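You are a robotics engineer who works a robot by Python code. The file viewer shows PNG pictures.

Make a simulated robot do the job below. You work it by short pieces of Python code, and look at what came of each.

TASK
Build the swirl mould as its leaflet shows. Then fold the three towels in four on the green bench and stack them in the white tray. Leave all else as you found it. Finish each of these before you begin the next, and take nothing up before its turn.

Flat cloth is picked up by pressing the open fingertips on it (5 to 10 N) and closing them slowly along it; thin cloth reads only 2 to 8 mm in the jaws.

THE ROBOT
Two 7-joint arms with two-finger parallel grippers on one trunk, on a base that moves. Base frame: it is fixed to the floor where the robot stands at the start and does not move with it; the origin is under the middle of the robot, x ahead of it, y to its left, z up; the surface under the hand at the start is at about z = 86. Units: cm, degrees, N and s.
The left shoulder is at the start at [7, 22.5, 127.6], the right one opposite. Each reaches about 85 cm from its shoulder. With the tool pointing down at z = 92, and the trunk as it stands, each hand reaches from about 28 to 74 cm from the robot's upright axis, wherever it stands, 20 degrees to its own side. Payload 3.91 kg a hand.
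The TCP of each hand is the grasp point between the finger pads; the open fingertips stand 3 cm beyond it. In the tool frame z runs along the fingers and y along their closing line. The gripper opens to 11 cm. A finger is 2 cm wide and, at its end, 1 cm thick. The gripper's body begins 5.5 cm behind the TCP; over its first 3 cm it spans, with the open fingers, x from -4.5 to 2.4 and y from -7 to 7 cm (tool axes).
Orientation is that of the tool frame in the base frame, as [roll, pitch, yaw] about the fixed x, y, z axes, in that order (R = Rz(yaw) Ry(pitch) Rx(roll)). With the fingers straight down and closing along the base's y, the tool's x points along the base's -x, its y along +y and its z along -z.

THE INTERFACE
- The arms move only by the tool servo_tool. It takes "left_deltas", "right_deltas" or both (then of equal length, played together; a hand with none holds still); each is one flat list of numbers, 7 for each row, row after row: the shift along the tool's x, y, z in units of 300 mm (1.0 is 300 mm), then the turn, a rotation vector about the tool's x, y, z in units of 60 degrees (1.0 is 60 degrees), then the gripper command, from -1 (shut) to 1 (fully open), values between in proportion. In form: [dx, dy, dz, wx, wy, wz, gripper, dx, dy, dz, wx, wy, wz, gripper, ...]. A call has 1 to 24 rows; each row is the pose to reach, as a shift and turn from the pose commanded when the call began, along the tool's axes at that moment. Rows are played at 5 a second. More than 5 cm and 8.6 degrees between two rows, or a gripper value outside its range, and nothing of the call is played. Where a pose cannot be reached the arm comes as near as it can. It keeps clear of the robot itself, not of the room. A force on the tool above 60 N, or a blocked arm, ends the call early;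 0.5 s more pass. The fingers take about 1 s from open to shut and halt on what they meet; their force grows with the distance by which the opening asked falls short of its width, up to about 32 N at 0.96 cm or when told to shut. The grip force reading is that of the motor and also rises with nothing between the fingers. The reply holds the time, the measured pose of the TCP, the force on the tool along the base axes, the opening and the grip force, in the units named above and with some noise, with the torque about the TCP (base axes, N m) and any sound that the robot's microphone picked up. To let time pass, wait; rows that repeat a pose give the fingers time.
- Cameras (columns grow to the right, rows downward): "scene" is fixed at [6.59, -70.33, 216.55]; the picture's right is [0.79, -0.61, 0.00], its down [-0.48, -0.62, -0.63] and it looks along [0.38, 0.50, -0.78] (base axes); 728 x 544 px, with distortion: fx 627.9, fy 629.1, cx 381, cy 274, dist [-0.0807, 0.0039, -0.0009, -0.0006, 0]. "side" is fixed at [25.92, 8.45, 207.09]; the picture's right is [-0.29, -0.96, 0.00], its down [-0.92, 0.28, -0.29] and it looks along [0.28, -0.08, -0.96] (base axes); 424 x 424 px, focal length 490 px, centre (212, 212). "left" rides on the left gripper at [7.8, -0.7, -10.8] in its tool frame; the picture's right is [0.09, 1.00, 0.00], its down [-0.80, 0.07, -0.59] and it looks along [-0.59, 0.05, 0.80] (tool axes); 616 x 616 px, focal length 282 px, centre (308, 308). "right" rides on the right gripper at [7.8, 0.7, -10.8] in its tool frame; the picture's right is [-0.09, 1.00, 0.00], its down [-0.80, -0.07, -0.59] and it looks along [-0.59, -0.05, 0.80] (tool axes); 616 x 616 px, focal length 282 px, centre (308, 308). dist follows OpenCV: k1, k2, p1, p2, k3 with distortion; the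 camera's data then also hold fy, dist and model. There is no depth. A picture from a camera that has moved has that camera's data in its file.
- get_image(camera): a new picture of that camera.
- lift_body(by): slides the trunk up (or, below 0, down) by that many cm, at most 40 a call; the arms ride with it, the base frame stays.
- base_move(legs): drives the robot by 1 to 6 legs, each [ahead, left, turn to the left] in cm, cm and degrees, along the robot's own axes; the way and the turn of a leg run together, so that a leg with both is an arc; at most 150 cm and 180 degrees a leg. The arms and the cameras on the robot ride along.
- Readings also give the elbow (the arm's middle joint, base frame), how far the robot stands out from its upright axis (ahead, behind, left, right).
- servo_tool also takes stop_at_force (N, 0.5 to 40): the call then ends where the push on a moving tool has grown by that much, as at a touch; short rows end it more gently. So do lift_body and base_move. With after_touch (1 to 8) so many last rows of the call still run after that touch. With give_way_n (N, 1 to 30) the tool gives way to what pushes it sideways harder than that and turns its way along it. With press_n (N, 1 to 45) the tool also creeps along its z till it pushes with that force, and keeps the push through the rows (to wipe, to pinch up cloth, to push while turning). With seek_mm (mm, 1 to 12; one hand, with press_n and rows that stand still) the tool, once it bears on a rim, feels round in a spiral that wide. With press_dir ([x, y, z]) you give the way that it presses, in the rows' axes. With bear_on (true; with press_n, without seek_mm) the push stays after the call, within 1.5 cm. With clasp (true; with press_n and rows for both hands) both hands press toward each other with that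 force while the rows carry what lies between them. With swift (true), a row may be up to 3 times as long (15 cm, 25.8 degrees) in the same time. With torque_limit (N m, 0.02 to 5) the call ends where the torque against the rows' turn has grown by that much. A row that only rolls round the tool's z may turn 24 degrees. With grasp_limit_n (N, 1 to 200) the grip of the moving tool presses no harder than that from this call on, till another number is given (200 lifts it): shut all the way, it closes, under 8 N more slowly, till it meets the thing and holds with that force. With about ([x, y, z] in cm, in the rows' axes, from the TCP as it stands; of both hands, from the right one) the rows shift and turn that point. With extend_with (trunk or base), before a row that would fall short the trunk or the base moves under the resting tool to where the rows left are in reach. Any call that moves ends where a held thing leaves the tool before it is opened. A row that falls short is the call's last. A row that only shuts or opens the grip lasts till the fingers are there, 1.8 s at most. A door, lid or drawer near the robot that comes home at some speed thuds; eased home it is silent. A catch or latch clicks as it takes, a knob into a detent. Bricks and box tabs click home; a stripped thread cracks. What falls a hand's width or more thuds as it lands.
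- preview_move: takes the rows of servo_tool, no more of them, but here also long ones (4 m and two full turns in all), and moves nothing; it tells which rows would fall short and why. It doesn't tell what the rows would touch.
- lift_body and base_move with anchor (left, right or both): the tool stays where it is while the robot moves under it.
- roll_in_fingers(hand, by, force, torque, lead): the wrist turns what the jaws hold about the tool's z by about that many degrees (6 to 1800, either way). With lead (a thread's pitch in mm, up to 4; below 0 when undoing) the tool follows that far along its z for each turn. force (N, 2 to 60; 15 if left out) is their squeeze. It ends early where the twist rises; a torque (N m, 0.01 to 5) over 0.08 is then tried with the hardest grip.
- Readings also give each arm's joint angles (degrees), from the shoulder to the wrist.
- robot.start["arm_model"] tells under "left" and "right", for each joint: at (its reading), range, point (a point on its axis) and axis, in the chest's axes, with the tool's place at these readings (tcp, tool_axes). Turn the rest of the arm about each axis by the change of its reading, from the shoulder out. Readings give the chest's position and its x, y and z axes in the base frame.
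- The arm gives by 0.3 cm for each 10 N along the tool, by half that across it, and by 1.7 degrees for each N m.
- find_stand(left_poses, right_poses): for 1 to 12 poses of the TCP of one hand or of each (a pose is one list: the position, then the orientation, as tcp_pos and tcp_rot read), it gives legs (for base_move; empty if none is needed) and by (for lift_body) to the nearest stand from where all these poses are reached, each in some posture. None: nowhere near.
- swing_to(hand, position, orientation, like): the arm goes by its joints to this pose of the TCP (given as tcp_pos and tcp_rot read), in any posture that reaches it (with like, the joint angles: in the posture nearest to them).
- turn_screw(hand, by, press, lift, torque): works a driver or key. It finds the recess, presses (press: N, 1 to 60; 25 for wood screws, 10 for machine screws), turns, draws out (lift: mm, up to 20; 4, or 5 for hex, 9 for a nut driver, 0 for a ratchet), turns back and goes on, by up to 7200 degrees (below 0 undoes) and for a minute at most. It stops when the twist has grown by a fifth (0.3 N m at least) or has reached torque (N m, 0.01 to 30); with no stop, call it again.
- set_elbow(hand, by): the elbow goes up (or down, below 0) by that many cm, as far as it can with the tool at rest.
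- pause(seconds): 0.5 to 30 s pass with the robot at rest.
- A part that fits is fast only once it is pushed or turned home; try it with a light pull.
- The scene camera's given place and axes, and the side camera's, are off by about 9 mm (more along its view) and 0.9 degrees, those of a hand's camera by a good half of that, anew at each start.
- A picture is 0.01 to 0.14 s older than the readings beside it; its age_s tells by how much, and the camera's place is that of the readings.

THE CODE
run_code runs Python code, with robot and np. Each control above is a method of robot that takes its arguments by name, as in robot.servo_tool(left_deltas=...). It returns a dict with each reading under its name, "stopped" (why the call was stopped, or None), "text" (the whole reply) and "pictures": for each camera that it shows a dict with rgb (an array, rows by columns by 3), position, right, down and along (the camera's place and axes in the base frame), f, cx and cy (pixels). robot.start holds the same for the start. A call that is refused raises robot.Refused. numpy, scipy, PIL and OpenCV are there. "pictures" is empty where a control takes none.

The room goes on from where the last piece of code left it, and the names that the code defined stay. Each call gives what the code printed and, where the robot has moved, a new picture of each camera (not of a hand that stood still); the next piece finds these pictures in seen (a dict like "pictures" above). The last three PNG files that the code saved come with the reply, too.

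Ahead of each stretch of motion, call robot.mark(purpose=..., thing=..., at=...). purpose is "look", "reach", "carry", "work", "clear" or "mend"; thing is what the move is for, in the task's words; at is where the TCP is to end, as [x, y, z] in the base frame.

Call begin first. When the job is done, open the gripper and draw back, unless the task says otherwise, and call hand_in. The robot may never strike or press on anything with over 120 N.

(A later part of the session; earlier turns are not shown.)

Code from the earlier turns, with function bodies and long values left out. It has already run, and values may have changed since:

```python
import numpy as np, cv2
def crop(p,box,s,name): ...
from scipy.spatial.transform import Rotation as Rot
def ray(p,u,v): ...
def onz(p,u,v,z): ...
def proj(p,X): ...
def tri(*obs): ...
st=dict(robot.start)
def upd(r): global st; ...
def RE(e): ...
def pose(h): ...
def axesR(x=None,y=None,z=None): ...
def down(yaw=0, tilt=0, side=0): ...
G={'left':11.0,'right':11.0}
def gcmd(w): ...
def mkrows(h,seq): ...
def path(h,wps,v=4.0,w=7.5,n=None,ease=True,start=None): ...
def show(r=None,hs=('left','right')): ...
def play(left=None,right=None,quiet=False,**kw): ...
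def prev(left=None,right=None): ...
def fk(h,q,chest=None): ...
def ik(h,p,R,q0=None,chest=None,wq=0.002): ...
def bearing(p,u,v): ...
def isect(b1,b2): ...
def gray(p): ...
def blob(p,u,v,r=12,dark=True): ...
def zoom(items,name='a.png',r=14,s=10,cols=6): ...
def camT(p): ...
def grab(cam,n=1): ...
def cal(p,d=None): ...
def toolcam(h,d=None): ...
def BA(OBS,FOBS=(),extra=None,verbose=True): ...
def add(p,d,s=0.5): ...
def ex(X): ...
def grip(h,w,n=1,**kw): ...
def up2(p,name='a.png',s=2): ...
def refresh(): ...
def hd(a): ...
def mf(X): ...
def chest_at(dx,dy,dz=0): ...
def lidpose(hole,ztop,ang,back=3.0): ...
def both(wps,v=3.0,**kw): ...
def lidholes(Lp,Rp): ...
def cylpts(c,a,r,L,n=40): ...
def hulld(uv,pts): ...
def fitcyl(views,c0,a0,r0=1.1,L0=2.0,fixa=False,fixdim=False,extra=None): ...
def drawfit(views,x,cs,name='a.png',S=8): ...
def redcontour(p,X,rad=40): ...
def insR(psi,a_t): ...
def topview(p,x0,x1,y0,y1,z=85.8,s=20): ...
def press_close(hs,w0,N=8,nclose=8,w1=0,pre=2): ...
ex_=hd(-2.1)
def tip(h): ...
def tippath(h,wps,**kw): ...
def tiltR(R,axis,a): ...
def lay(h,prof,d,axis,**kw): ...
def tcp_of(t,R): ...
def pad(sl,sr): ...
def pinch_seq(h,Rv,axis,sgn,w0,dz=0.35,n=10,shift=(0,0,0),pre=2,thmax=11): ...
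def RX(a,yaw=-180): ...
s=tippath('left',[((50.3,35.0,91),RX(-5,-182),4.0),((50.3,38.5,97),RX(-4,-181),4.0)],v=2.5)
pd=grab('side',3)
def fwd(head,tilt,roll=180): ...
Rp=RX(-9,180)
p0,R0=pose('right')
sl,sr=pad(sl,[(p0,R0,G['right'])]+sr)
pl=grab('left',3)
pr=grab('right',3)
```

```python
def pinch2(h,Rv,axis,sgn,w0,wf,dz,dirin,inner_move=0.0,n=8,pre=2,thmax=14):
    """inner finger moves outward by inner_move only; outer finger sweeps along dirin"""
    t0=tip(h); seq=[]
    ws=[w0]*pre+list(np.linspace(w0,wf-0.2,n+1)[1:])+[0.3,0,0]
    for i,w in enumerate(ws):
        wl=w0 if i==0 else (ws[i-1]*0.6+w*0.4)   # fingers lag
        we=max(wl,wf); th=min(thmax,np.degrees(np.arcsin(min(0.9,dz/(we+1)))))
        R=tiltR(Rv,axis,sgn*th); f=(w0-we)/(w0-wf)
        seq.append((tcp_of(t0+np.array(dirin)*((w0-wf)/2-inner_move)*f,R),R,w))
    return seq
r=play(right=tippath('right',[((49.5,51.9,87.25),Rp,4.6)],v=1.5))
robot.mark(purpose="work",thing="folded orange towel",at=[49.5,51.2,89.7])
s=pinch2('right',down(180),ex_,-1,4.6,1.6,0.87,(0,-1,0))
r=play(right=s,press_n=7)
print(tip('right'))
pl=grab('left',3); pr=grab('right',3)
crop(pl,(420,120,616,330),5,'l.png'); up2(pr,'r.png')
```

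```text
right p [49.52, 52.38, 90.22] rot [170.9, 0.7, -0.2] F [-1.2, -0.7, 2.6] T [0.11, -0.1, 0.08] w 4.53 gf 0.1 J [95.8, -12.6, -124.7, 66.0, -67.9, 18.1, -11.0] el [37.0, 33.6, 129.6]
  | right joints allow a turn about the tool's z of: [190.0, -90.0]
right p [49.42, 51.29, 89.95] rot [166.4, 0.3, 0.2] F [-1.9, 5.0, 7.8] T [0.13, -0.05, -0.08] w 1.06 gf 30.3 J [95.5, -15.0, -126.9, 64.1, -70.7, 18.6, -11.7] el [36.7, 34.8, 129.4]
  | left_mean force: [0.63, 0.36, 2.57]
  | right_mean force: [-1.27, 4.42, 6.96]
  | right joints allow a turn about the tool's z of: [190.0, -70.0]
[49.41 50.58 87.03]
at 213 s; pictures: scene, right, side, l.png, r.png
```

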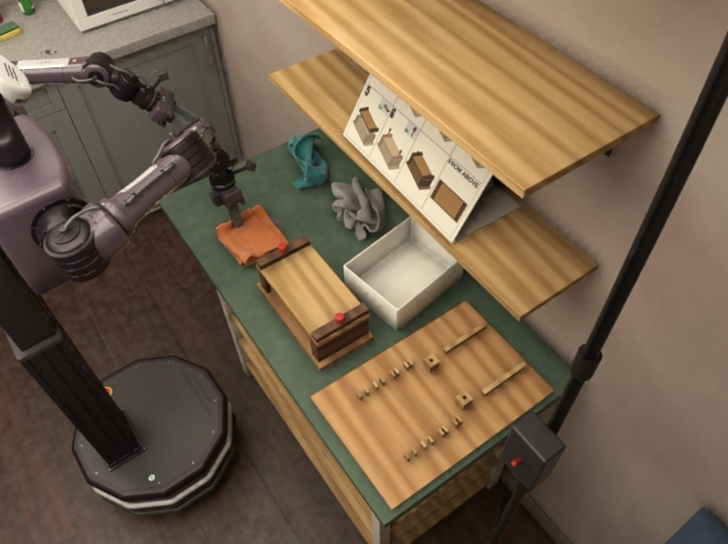

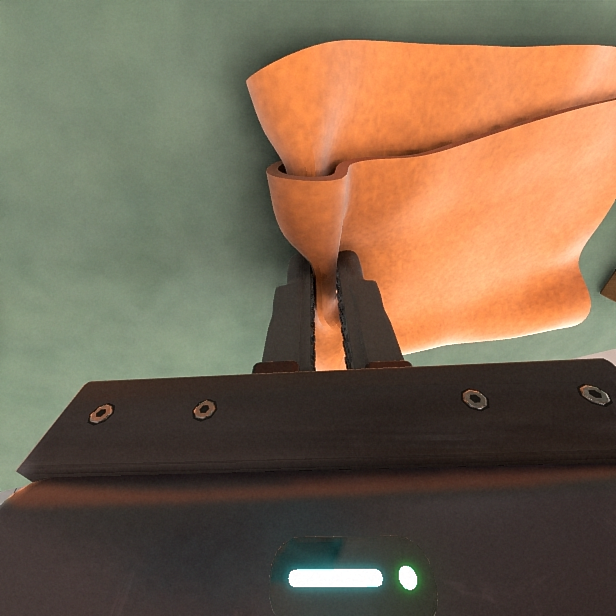

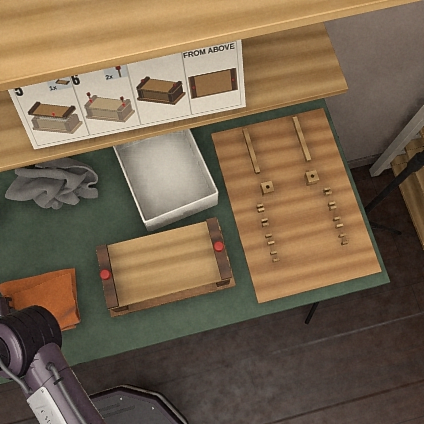

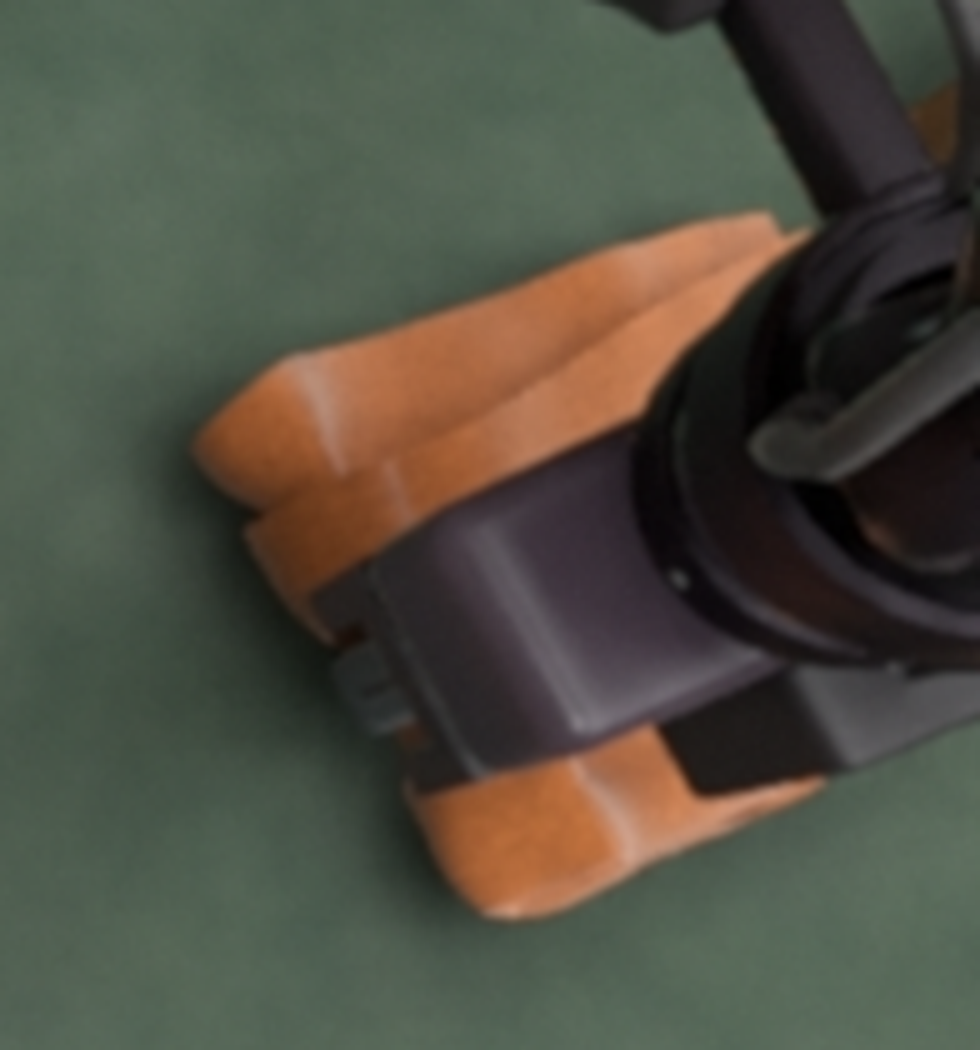

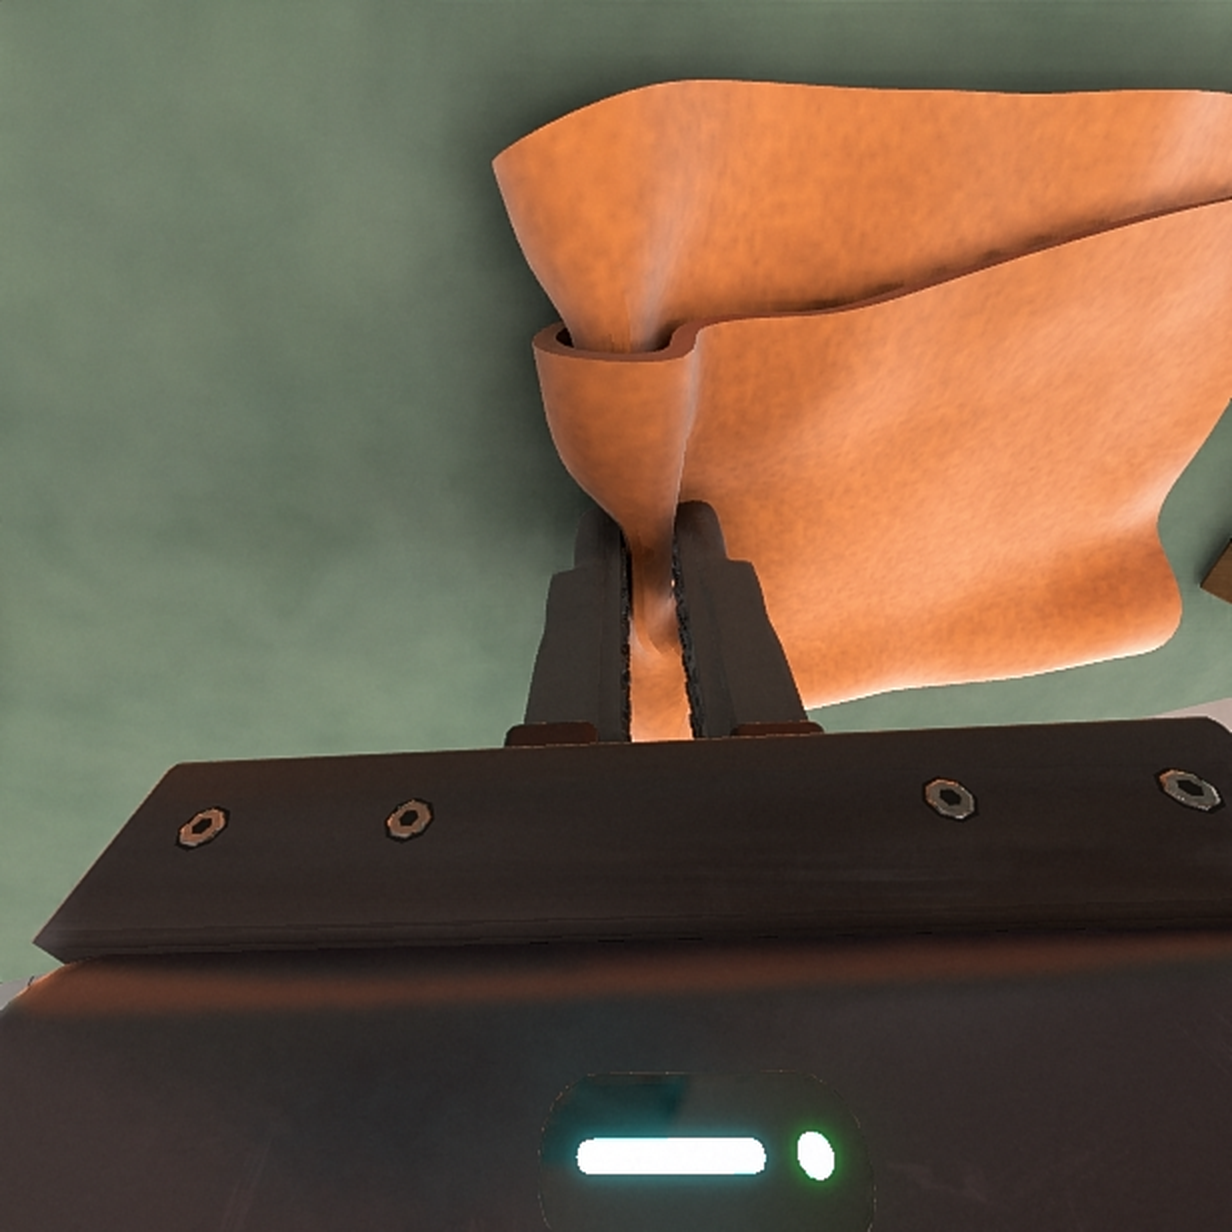

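```python
def _boxpts(x0,x1,y0,y1,z0,z1,d=1.5):
    g=np.stack(np.meshgrid(*[np.linspace(a,b,max(2,int((b-a)/d)+1)) for a,b in((x0,x1),(y0,y1),(z0,z1))],indexing='ij'),-1).reshape(-1,3); return g
_an=np.linspace(0,2*np.pi,16,endpoint=False)
_cyl=np.array([[6*np.cos(a),6*np.sin(a),z] for a in _an for z in np.arange(-32,-12,2.)])
_body=np.r_[_boxpts(-4.5,2.6,-7.1,7.1,-12,-5.5),_cyl,_boxpts(6,10.5,-2.7,2.7,-13.5,-9.5),_boxpts(2,7,-1,1,-15,-12)]
def hand_pts(p,R,w=1):
    w=max(w,1); f=np.r_[_boxpts(-1,1,w/2,w/2+1,0,3,1),_boxpts(-1,1,-w/2-1,-w/2,0,3,1),_boxpts(-1.2,1.2,w/2,w/2+2,-5.5,0,1),_boxpts(-1.2,1.2,-w/2-2,-w/2,-5.5,0,1)]
    return R.apply(np.r_[_body,f])+p
def sdbox(P,c,half,head=0):
    Q=Rot.from_euler('z',-head,degrees=True).apply(P-np.array(c)); q=np.abs(Q)-np.array(half)
    return np.linalg.norm(np.maximum(q,0),axis=1)+np.minimum(q.max(1),0)
TC=np.array([73.9,6.3,0]); TH=6.5; td=np.array([np.cos(np.radians(TH)),np.sin(np.radians(TH)),0]); tn=np.array([-td[1],td[0],0])
OBS={'shelf':((80,14,119.2),(10,49.5,1.0),-2.1),'leaflet':((80.5,9,135),(9.5,21,15),-2.1),'upshelf':((76,10,158),(15,55,1.2),-2.1),
 'mould':((49.5,12.6,93),(8.8,15.6,7),2),'trayN':(TC-12.0*td+[0,0,90.5],(0.35,9.6,4.5),TH),'trayF':(TC+12.0*td+[0,0,90.5],(0.35,9.6,4.5),TH),
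 'trayL':(TC+9.35*tn+[0,0,90.5],(12.3,0.35,4.5),TH),'trayR':(TC-9.35*tn+[0,0,90.5],(12.3,0.35,4.5),TH),'wall':((95,20,120),(5.5,100,60),-2.1),'bench':((62,10,83),(27.5,65,3),-2.1)}
def clearance(p,R,w=1,skip=()):
    P=hand_pts(p,R,w); return {k:sdbox(P,*v).min() for k,v in OBS.items() if k not in skip}
def check(h,seq,skip=(),every=1,ch=None,q0=None):
    q=np.array(st[h+'_joint angles']) if q0 is None else q0
    for i,(p,R,w) in enumerate(seq):
        q,err,pts=ik(h,p,R,q,ch if ch is not None else chest_at(0,0,0))
        if i%every==0 or i==len(seq)-1:
            c=clearance(p,R,w,skip); ks=sorted(c,key=c.get)[:2]
            print(i,(p+3*R.as_matrix()[:,2]).round(1),[(k,round(c[k],1)) for k in ks],'q',np.round(q),'err',round(float(err),1),'el',np.round(pts[3]))
    return q
def T3(a,z,s=0): return TC+a*td+s*tn+[0,0,z]
def RT(t,roll=270): return fwd(TH,t,roll)
c1=[((49.5,49,91),RX(-11,180),0),((49.8,43.5,99),RX(-5,180),0),((51,40,106),down(190),0),((56.5,35,114.5),fwd(0,12,222),0),((62.5,24,116.5),fwd(3,28,258),0),(T3(-9.5,114.5),RT(38),0)]
c2=[(T3(-6.5,106.5),RT(50),0),(T3(-0.5,102.5),RT(64),0),(T3(6.5,101.5),RT(70),0)]
c3=[(T3(5.5,99),RT(62),0),(T3(1,94),RT(42),0),(T3(-3.6,90.5),RT(21),0)]
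s=tippath('right',c1+c2+c3,v=4)
q=check('right',s,every=2)
rr=prev(right=s)
```

```text
0 [49.5 49.9 89.1] [('bench', np.float64(2.7)), ('shelf', np.float64(15.9))] q [  98.  -12. -125.   68.  -71.   19.  -12.] err 0.0 el [ 37.  34. 131.]
2 [49.6 45.8 95.7] [('bench', np.float64(9.5)), ('shelf', np.float64(12.4))] q [ 107.    3. -119.   84.  -71.   19.  -12.] err 0.0 el [ 37.  26. 136.]
4 [ 50.2  41.8 102.4] [('shelf', np.float64(10.1)), ('mould', np.float64(12.2))] q [ 115.   16. -117.   92.  -72.   23.  -21.] err 0.0 el [ 35.  20. 140.]
6 [ 51.9  38.8 108.3] [('shelf', np.float64(8.8)), ('mould', np.float64(12.1))] q [ 123.   21. -118.   94.  -73.   27.  -37.] err 0.0 el [ 32.  17. 143.]
8 [ 54.4  36.9 112.5] [('shelf', np.float64(9.9)), ('upshelf', np.float64(10.9))] q [ 129.   23. -120.   93.  -73.   28.  -54.] err 0.0 el [ 30.  16. 145.]
10 [ 56.8  34.6 114.7] [('upshelf', np.float64(9.6)), ('shelf', np.float64(10.0))] q [ 133.   25. -123.   93.  -70.   26.  -70.] err 0.0 el [ 29.  15. 146.]
12 [ 59.2  31.4 115.7] [('leaflet', np.float64(8.2)), ('shelf', np.float64(9.2))] q [ 136.   28. -127.   94.  -66.   22.  -86.] err 0.0 el [ 28.  13. 147.]
14 [ 61.4  27.4 116.4] [('leaflet', np.float64(6.8)), ('shelf', np.float64(7.6))] q [ 139.   34. -132.   96.  -60.   18. -103.] err 0.0 el [ 26.  11. 146.]
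16 [ 62.8  21.7 116.5] [('shelf', np.float64(6.1)), ('leaflet', np.float64(6.4))] q [ 142.   42. -138.   97.  -54.   14. -121.] err 0.0 el [ 23.   7. 145.]
18 [ 63.4  13.9 116.1] [('shelf', np.float64(5.5)), ('leaflet', np.float64(6.3))] q [ 145.   52. -145.   95.  -51.   13. -137.] err 0.0 el [ 20.   3. 143.]
20 [ 64.    6.1 115.1] [('shelf', np.float64(4.9)), ('leaflet', np.float64(5.7))] q [ 145.   61. -146.   89.  -48.   12. -156.] err 0.0 el [ 18.   0. 140.]
22 [ 66.3   5.4 108.8] [('shelf', np.float64(4.0)), ('leaflet', np.float64(5.1))] q [ 134.   69. -146.   92.  -30.    2. -162.] err 0.0 el [ 18.  -1. 135.]
24 [ 71.3   6.  103.3] [('mould', np.float64(2.2)), ('shelf', np.float64(4.6))] q [ 114.   64. -144.   85.   -1.   -4. -162.] err 0.0 el [ 22.  -0. 132.]
26 [ 78.9   6.9 101.9] [('mould', np.float64(3.5)), ('shelf', np.float64(4.3))] q [  97.   50. -138.   65.   13.   -3. -155.] err 0.0 el [ 28.   4. 129.]
28 [78.7  6.9 98. ] [('mould', np.float64(3.0)), ('trayN', np.float64(4.2))] q [  96.   46. -139.   60.    5.    2. -152.] err 0.0 el [ 30.   5. 129.]
30 [75.3  6.5 94.4] [('mould', np.float64(1.1)), ('trayN', np.float64(2.0))] q [ 100.   44. -142.   60.   -9.   10. -150.] err 0.0 el [ 30.   6. 130.]
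32 [72.1  6.1 91.7] [('trayN', np.float64(0.6)), ('mould', np.float64(0.7))] q [ 100.   39. -146.   55.  -20.   21. -148.] err 0.0 el [ 32.   8. 131.]
34 [70.3  5.9 90.5] [('mould', np.float64(0.5)), ('trayN', np.float64(1.3))] q [  98.   35. -146.   50.  -28.   28. -150.] err 0.0 el [ 33.  10. 130.]
every row is in reach
at 213 s; pictures: scene, side
```

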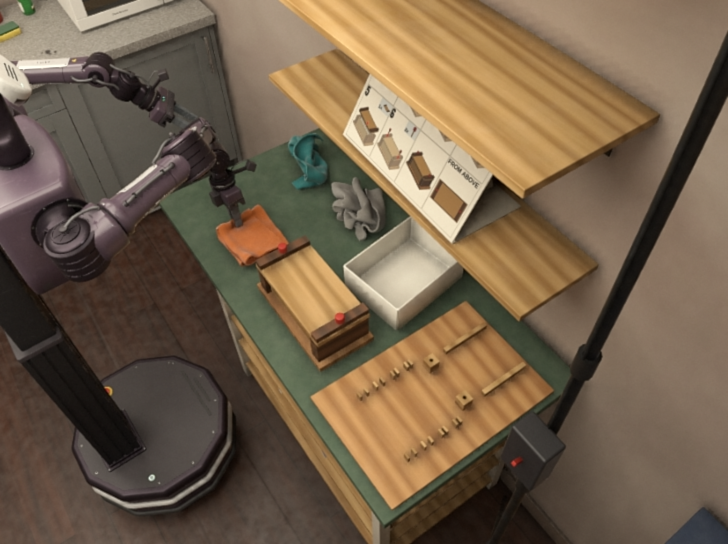

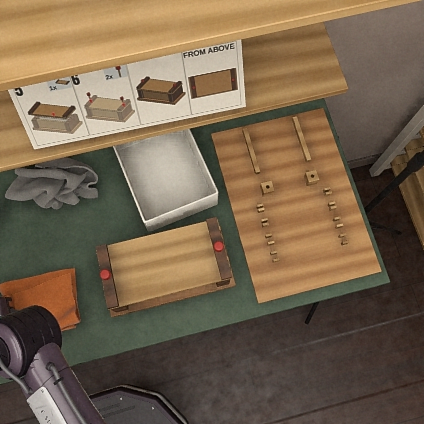

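```python
robot.mark(purpose="carry",thing="folded orange towel",at=list(tcp_of(T3(-3.6,90.7),RT(20)).round(1)))
r=play(right=tippath('right',c1,v=3.6))
print(tip('right'))
ps=grab('scene',4); pd=grab('side',4); pr=grab('right',2)
crop(ps,(280,140,480,340),5,'s.png'); crop(pd,(70,110,260,300),5,'d.png'); up2(pr,'r.png')
```

```text
right p [62.54, 4.92, 116.85] rot [142.3, 0.6, 96.0] F [-2.4, -0.8, -0.5] T [0.3, -0.1, -0.02] w 0.91 gf 26.0 J [133.3, 68.3, -127.3, 89.1, -56.6, 5.7, -164.5] el [17.9, -1.7, 135.4]
  | right joints allow a turn about the tool's z of: [340.0, -10.0]
[ 64.37   5.09 114.48]
at 219 s; pictures: scene, right, side, s.png, d.png, r.png
```

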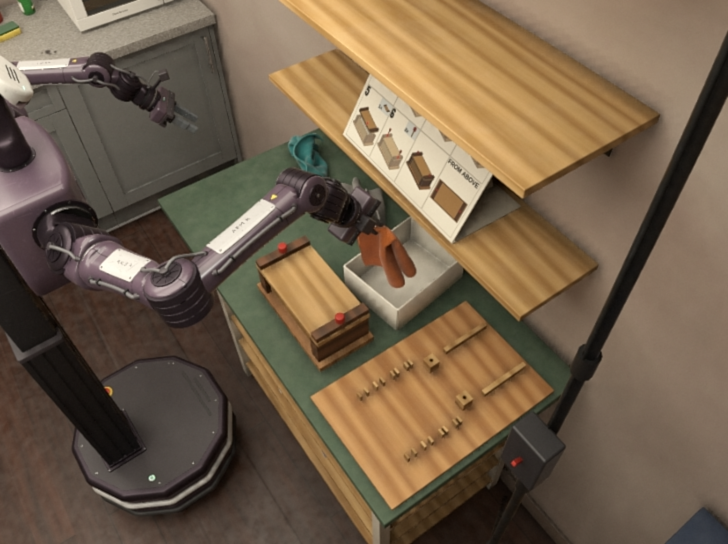

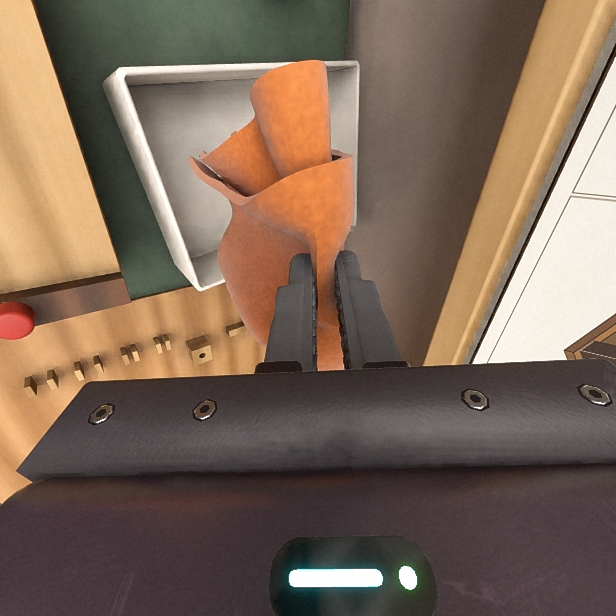

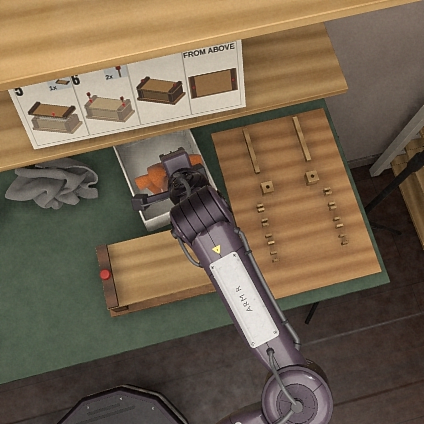

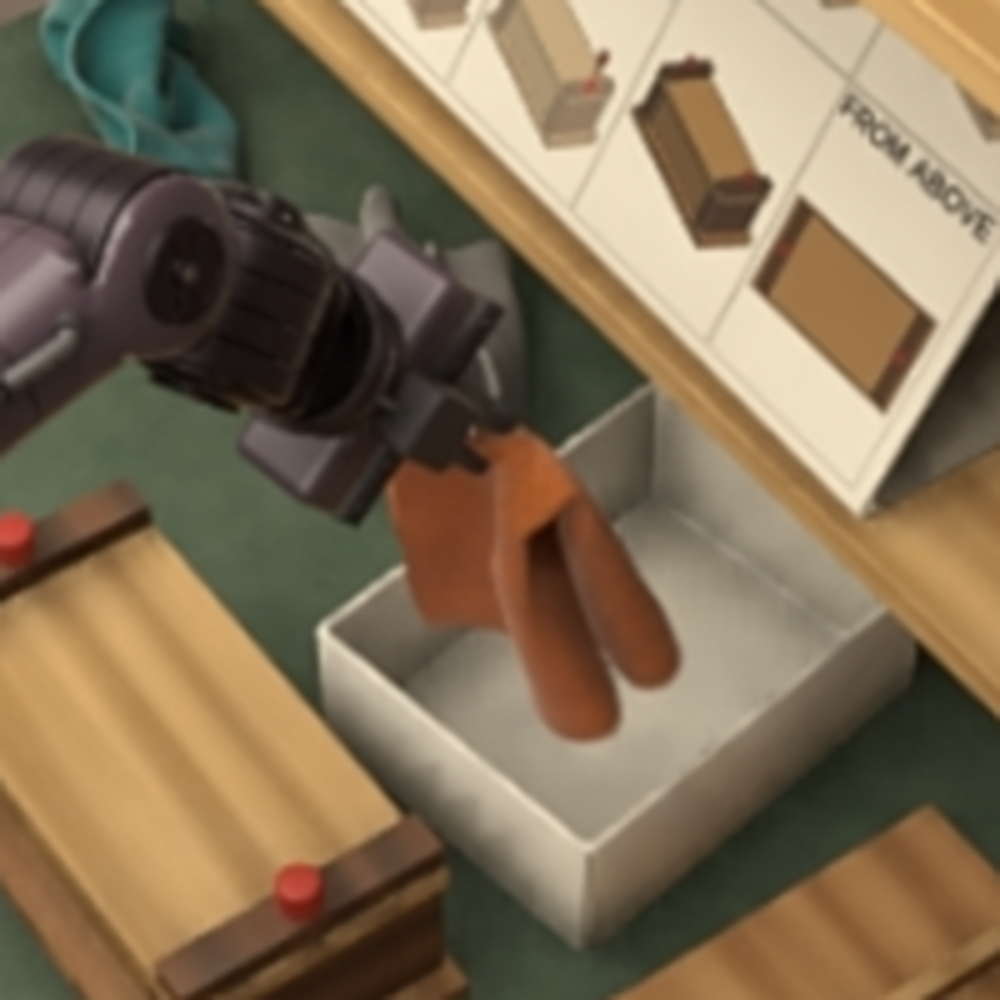

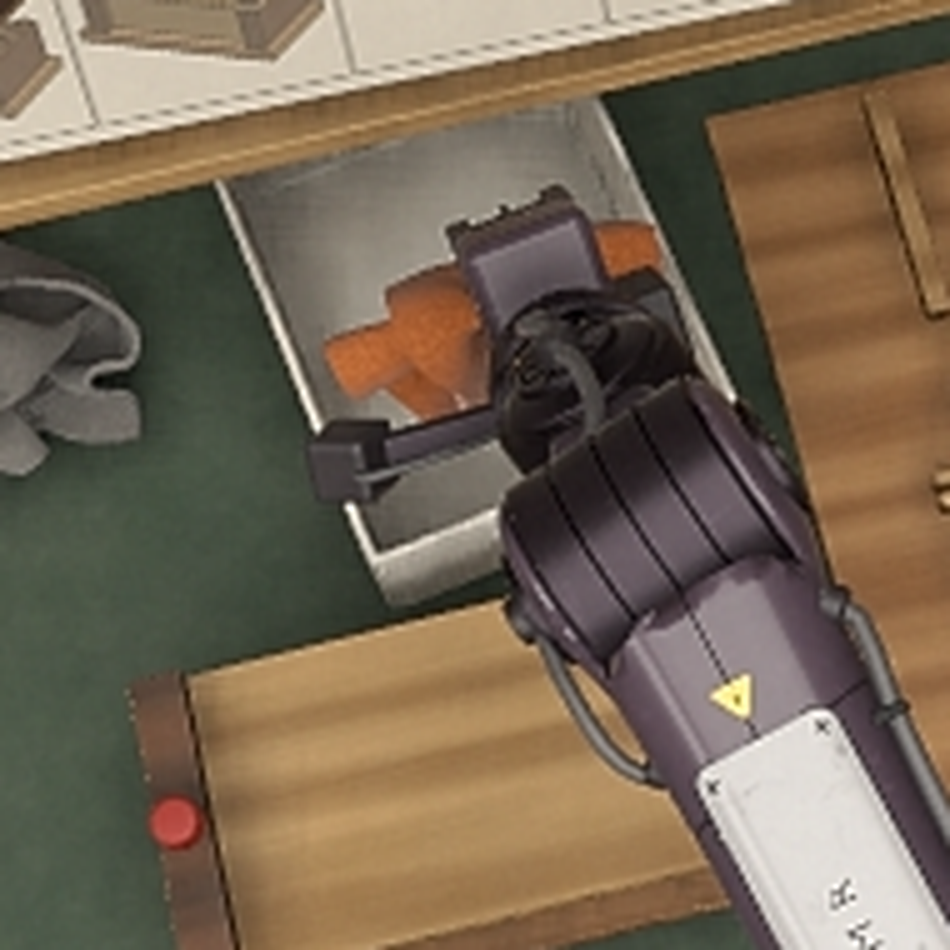

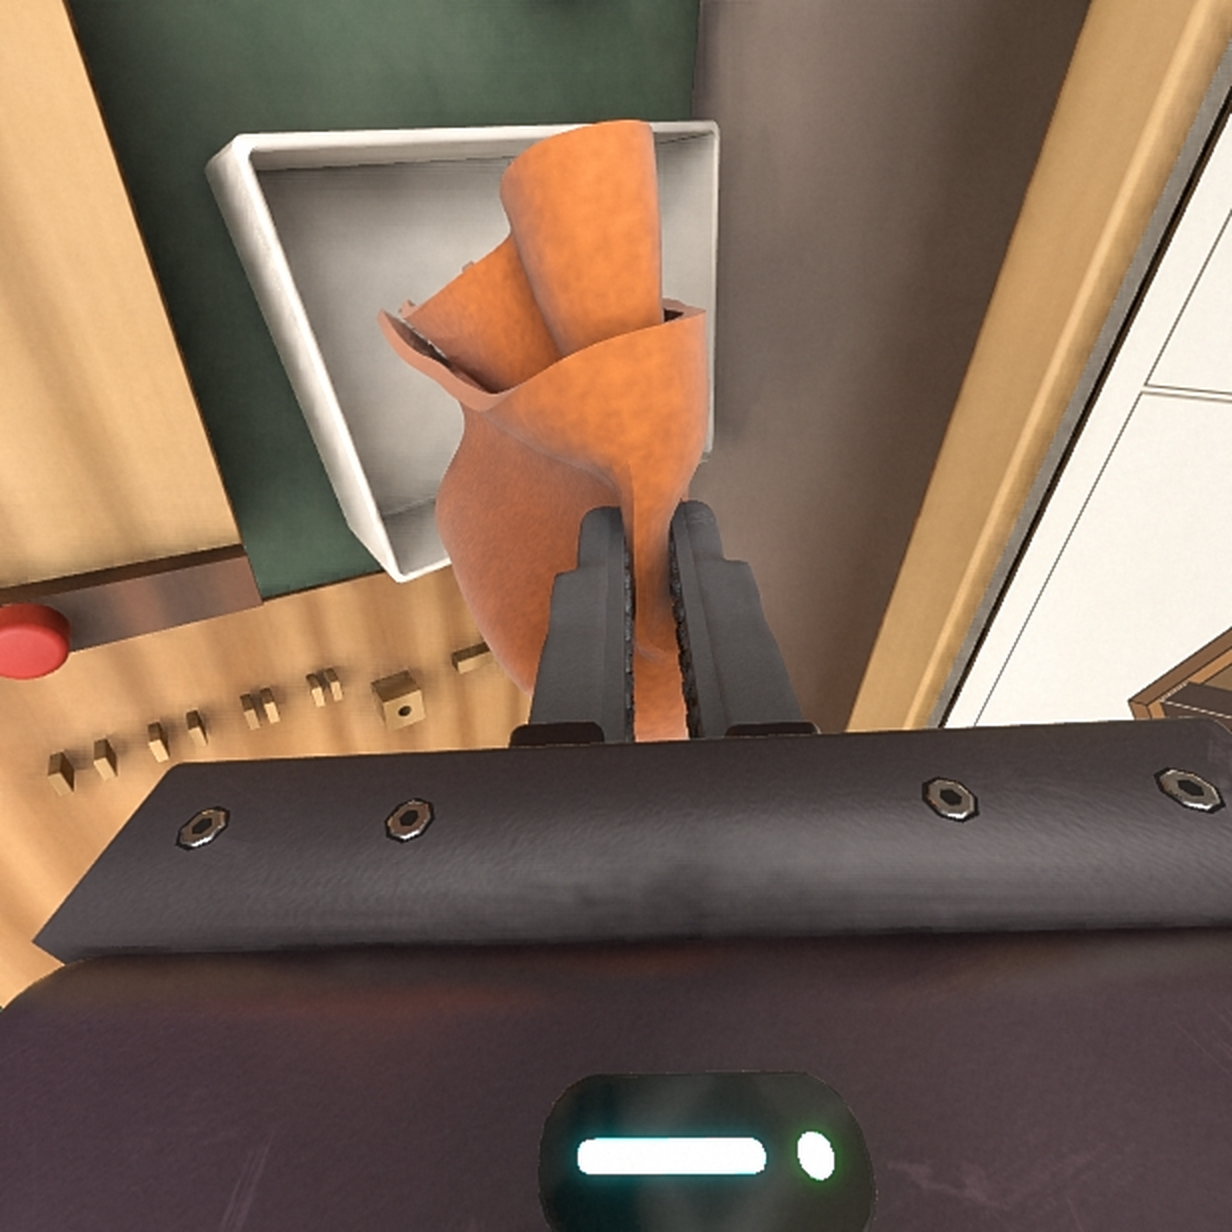

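```python
cs,cd,cr=cal(ps),cal(pd),cal(pr)
def tl(P): P=np.array(P); return np.array([(P-TC)@td,(P-TC)@tn,P[2]]).round(1)
for nm,o in [('far loop',((cs,415,272),(cd,201,157))),('near open corner',((cs,365,264.5),(cr,191,156))),('inner crease end',((cd,135.5,180),(cr,322,61)))]:
    X=tri(*o); print(nm,X, tl(X[0] if isinstance(X,tuple) else X))
for z in (97,99,101): print(z,tl(onz(cs,397,288,z)),tl(onz(cs,412,277.6,z)))
for nm,(u,v) in {'NL':(241/2,143/2),'FL':(714/2,126/2),'NR':(402/2,578/2),'FR':(710/2,458/2)}.items(): print(nm,tl(onz(cr,u,v,95)))
```

```text
far loop (array([ 69.83,  -2.42, 102.16]), [0.22, 0.22]) [ -5.   -8.2 102.2]
near open corner (array([63.62,  9.05, 98.44]), [0.15, 0.15]) [-9.9  3.9 98.4]
inner crease end (array([ 63.68,  12.92, 114.68]), [0.0, 0.0]) [ -9.4   7.7 114.7]
97 [-8.8 -5.9 97. ] [-3.9 -6.2 97. ]
99 [-9.9 -6.9 99. ] [-5.1 -7.2 99. ]
101 [-11.  -8. 101.] [ -6.3  -8.3 101. ]
NL [-12.    9.4  95. ]
FL [12.   9.4 95. ]
NR [-11.9  -9.4  95. ]
FR [12.2 -9.6 95. ]
at 219 s; pictures: none, as the robot has not moved
```

```python
OBS['mould']=((49.5,12.6,92),(8.2,14.5,6.2),2); OBS['peg1']=((50.2,25.4,99),(1.5,1.5,1),0); OBS['peg2']=((49.1,-0.5,99),(1.5,1.5,1),0)
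c2=[(T3(-6,108,0.6),RT(48),0),(T3(0,104.8,0.6),RT(60),0),(T3(7.3,103.3,0.3),RT(66),0)]
c3=[(T3(6.3,101.0,0.1),RT(60),0),(T3(3.3,97.5,-0.2),RT(46),0),(T3(-0.5,93.9,-0.5),RT(30),0),(T3(-3.6,91.0,-0.6),RT(18),0)]
s=tippath('right',c2+c3,v=3,w=6)
q=check('right',s,every=2)
rr=prev(right=s)
if 'every row' in rr['text']:
    r=play(right=tippath('right',c2,v=3))
    print(tl(tip('right')))
    ps=grab('scene',4); pd=grab('side',4); pr=grab('right',2)
    crop(ps,(300,170,480,340),5.5,'s.png'); crop(pd,(70,110,260,300),5,'d.png'); up2(pr,'r.png')
```

```text
0 [ 64.8   5.3 112.9] [('shelf', np.float64(4.9)), ('leaflet', np.float64(5.4))] q [ 130.   69. -128.   90.  -52.    4. -164.] err 0.0 el [ 18.  -2. 135.]
2 [ 67.8   6.2 108. ] [('shelf', np.float64(2.7)), ('leaflet', np.float64(4.0))] q [ 121.   70. -130.   90.  -33.   -1. -165.] err 0.0 el [ 18.  -2. 133.]
4 [ 72.9   6.8 105.1] [('shelf', np.float64(2.0)), ('leaflet', np.float64(4.1))] q [ 108.   64. -130.   83.  -11.   -4. -165.] err 0.0 el [ 22.  -1. 131.]
6 [ 78.6   7.3 104.1] [('shelf', np.float64(1.2)), ('leaflet', np.float64(3.3))] q [  99.   54. -128.   69.   -1.   -1. -162.] err 0.0 el [ 27.   2. 129.]
8 [ 80.1   7.1 100.9] [('shelf', np.float64(3.6)), ('leaflet', np.float64(5.4))] q [  94.   48. -127.   60.   -2.    2. -160.] err 0.0 el [ 29.   4. 128.]
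10 [77.6  6.6 98. ] [('shelf', np.float64(3.7)), ('trayN', np.float64(5.4))] q [  97.   47. -130.   59.  -14.    8. -158.] err 0.0 el [ 30.   5. 129.]
12 [75.   6.  95.3] [('shelf', np.float64(3.3)), ('trayN', np.float64(3.5))] q [  98.   43. -133.   55.  -25.   15. -157.] err 0.0 el [ 31.   6. 130.]
14 [72.1  5.5 92.6] [('trayN', np.float64(2.4)), ('shelf', np.float64(2.5))] q [  98.   37. -136.   48.  -34.   24. -157.] err 0.0 el [ 32.   8. 130.]
16 [70.4  5.3 91. ] [('shelf', np.float64(1.9)), ('trayN', np.float64(2.0))] q [  96.   33. -139.   43.  -37.   30. -157.] err 0.0 el [ 34.  10. 129.]
every row is in reach
right p [78.46, 7.25, 104.74] rot [113.9, -0.1, 97.0] F [-2.4, -0.9, -0.3] T [0.09, 0.09, 0.1] w 0.91 gf 25.4 J [95.2, 50.5, -127.0, 62.9, 3.6, -0.4, -160.6] el [28.3, 3.4, 128.2]
  | right joints allow a turn about the tool's z of: [360.0, -20.0]
[  7.4   0.5 103.5]
at 223 s; pictures: scene, right, side, s.png, d.png, r.png
```

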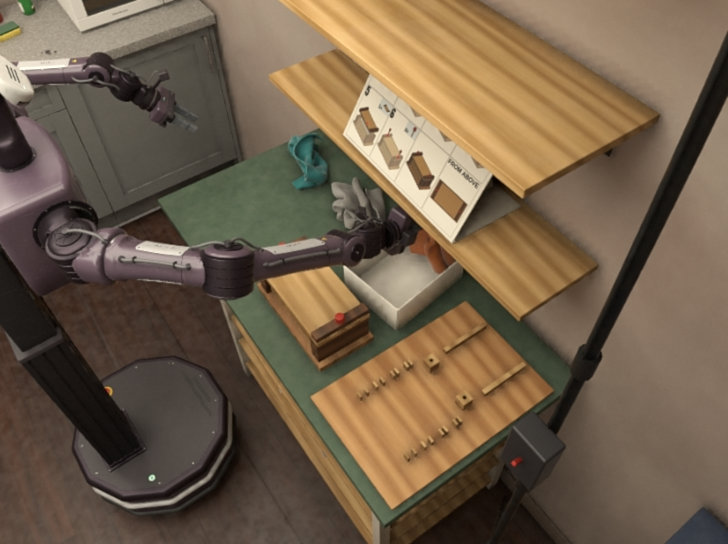

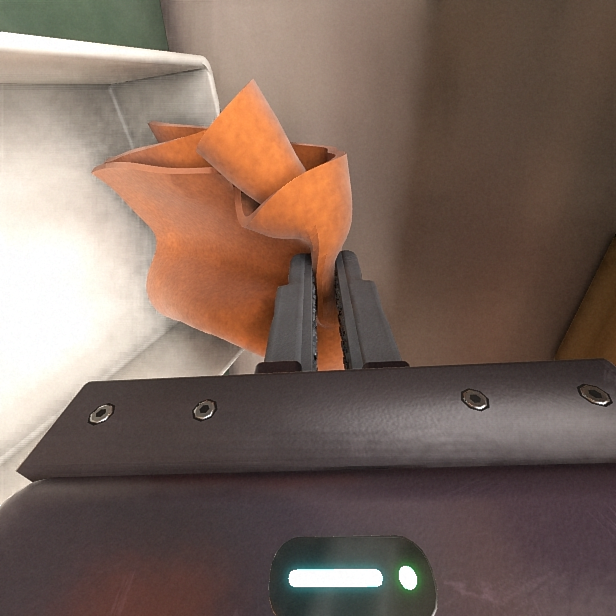

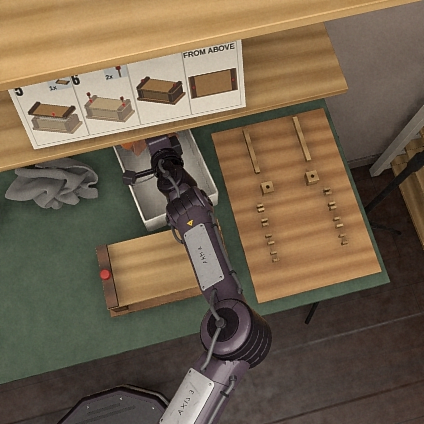

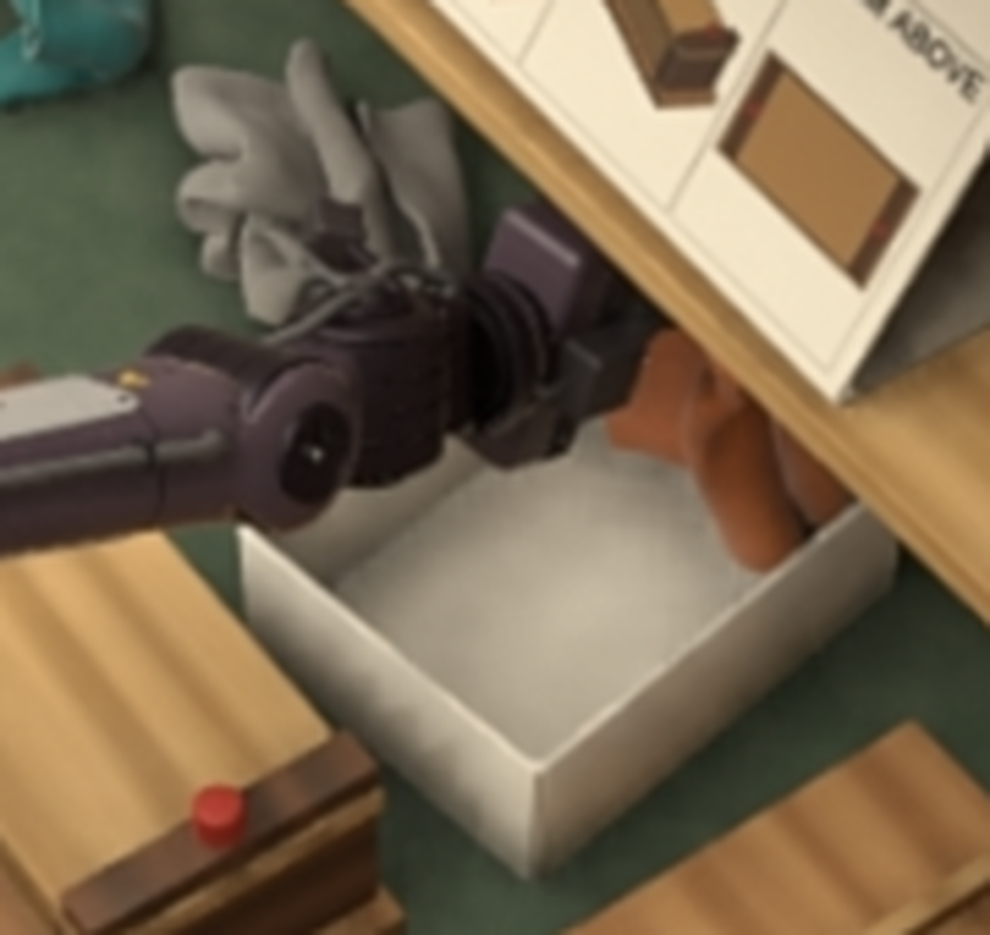

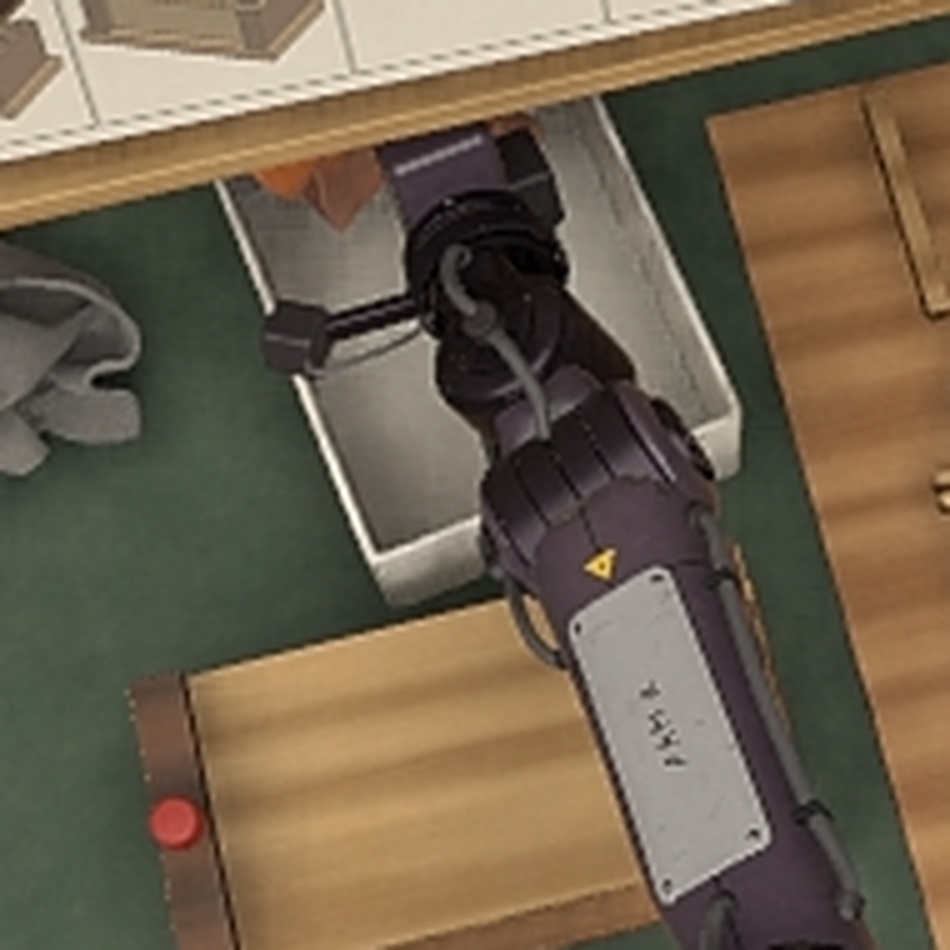

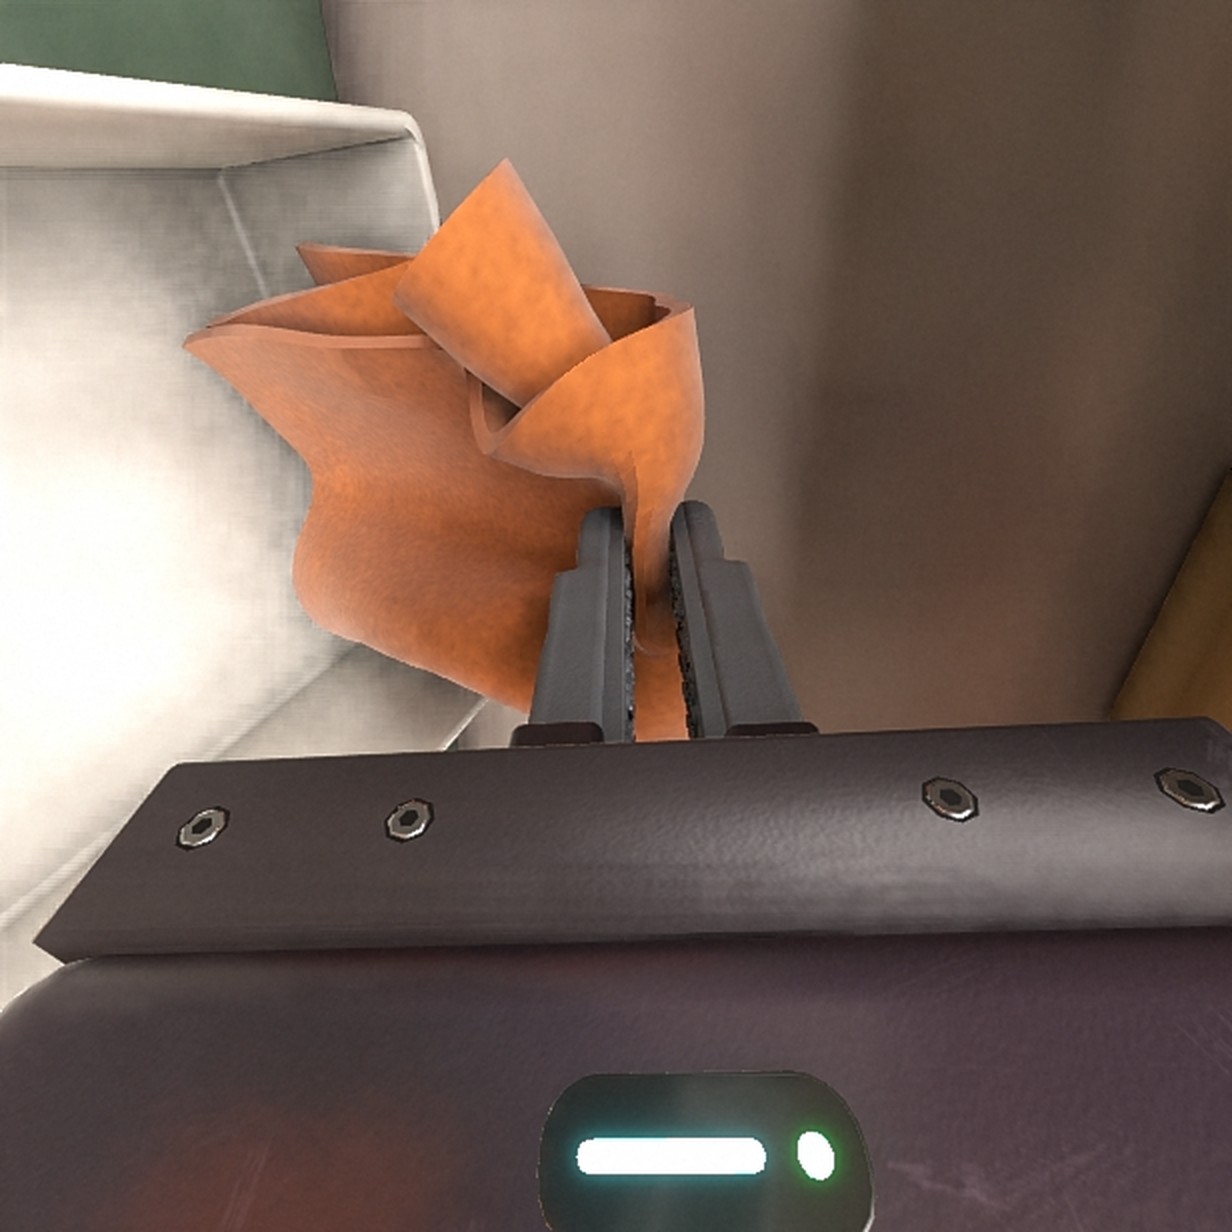

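```python
cs,cd,cr=cal(ps),cal(pd),cal(pr)
for nm,o in [('near open corner',((cs,410.4,249.5),(cr,92.5,172),(cd,138.6,156))),('near loop',((cs,438,273.5),(cr,158,313))),('near loop2',((cs,435,271),(cr,148,292)))]:
    X=tri(*o); print(nm,X, tl(X[0]))
for z in (87,88,89,90): print(z,tl(onz(cr,149,123,z)),tl(onz(cr,156,238,z)))
```

```text
near open corner (array([80.41, 11.85, 89.2 ]), [0.22, 0.25, 0.15]) [ 7.1  4.8 89.2]
near loop (array([81.44,  1.47, 88.69]), [0.02, 0.02]) [ 6.9 -5.7 88.7]
near loop2 (array([81.82,  3.06, 87.82]), [0.02, 0.02]) [ 7.5 -4.1 87.8]
87 [13.8  7.  87. ] [10.6 -0.8 87. ]
88 [13.  7. 88.] [ 9.9 -0.5 88. ]
89 [12.1  7.  89. ] [ 9.2 -0.1 89. ]
90 [11.3  7.  90. ] [ 8.5  0.3 90. ]
at 223 s; pictures: none, as the robot has not moved
```

```python
c3=[(T3(9.8,102.3,0.2),RT(67),0),(T3(8.0,100.2,0.0),RT(60),0),(T3(4.0,97.2,-0.2),RT(46),0),(T3(-0.3,93.9,-0.5),RT(30),0),(T3(-3.6,91.0,-0.6),RT(18),0)]
s=tippath('right',c3,v=2.2,w=5)
q=check('right',s,every=2)
rr=prev(right=s)
if 'every row' in rr['text']:
    r=play(right=s)
    print(tl(tip('right')))
    ps=grab('scene',4); pd=grab('side',4); pr=grab('right',2)
    crop(ps,(300,170,480,340),5.5,'s.png'); crop(pd,(70,110,260,300),5,'d.png'); up2(pr,'r.png')
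```

```text
0 [ 82.3   7.6 103.2] [('shelf', np.float64(2.4)), ('leaflet', np.float64(4.2))] q [  92.   47. -126.   57.    4.    2. -159.] err 0.0 el [ 30.   5. 127.]
2 [ 82.3   7.3 100.6] [('shelf', np.float64(3.4)), ('leaflet', np.float64(5.6))] q [  91.   44. -127.   52.    0.    4. -158.] err 0.0 el [ 31.   6. 127.]
4 [79.6  6.8 98.4] [('shelf', np.float64(3.5)), ('trayR', np.float64(5.3))] q [  95.   45. -129.   56.   -9.    7. -157.] err 0.0 el [ 30.   6. 128.]
6 [76.9  6.4 96.4] [('shelf', np.float64(3.3)), ('trayN', np.float64(4.7))] q [  98.   44. -132.   56.  -19.   12. -157.] err 0.0 el [ 31.   6. 129.]
8 [74.4  5.9 94.5] [('shelf', np.float64(2.9)), ('trayN', np.float64(3.2))] q [  99.   41. -134.   53.  -27.   18. -156.] err 0.0 el [ 32.   7. 130.]
10 [71.8  5.5 92.3] [('shelf', np.float64(2.2)), ('trayN', np.float64(2.3))] q [  98.   36. -138.   48.  -34.   26. -156.] err 0.0 el [ 33.   9. 130.]
12 [70.4  5.3 91. ] [('shelf', np.float64(1.9)), ('trayN', np.float64(2.0))] q [  96.   34. -140.   44.  -37.   30. -157.] err 0.0 el [ 34.  10. 129.]
every row is in reach
right p [69.42, 5.18, 93.69] rot [161.8, 0.0, 96.3] F [0.2, -1.1, 1.1] T [0.41, 0.01, 0.18] w 0.86 gf 24.4 J [97.3, 35.3, -138.8, 46.8, -37.8, 28.0, -157.4] el [33.2, 9.2, 129.2]
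  | right joints allow a turn about the tool's z of: [360.0, -20.0]
[-3.6 -0.6 90.8]
at 228 s; pictures: scene, right, side, s.png, d.png, r.png
```

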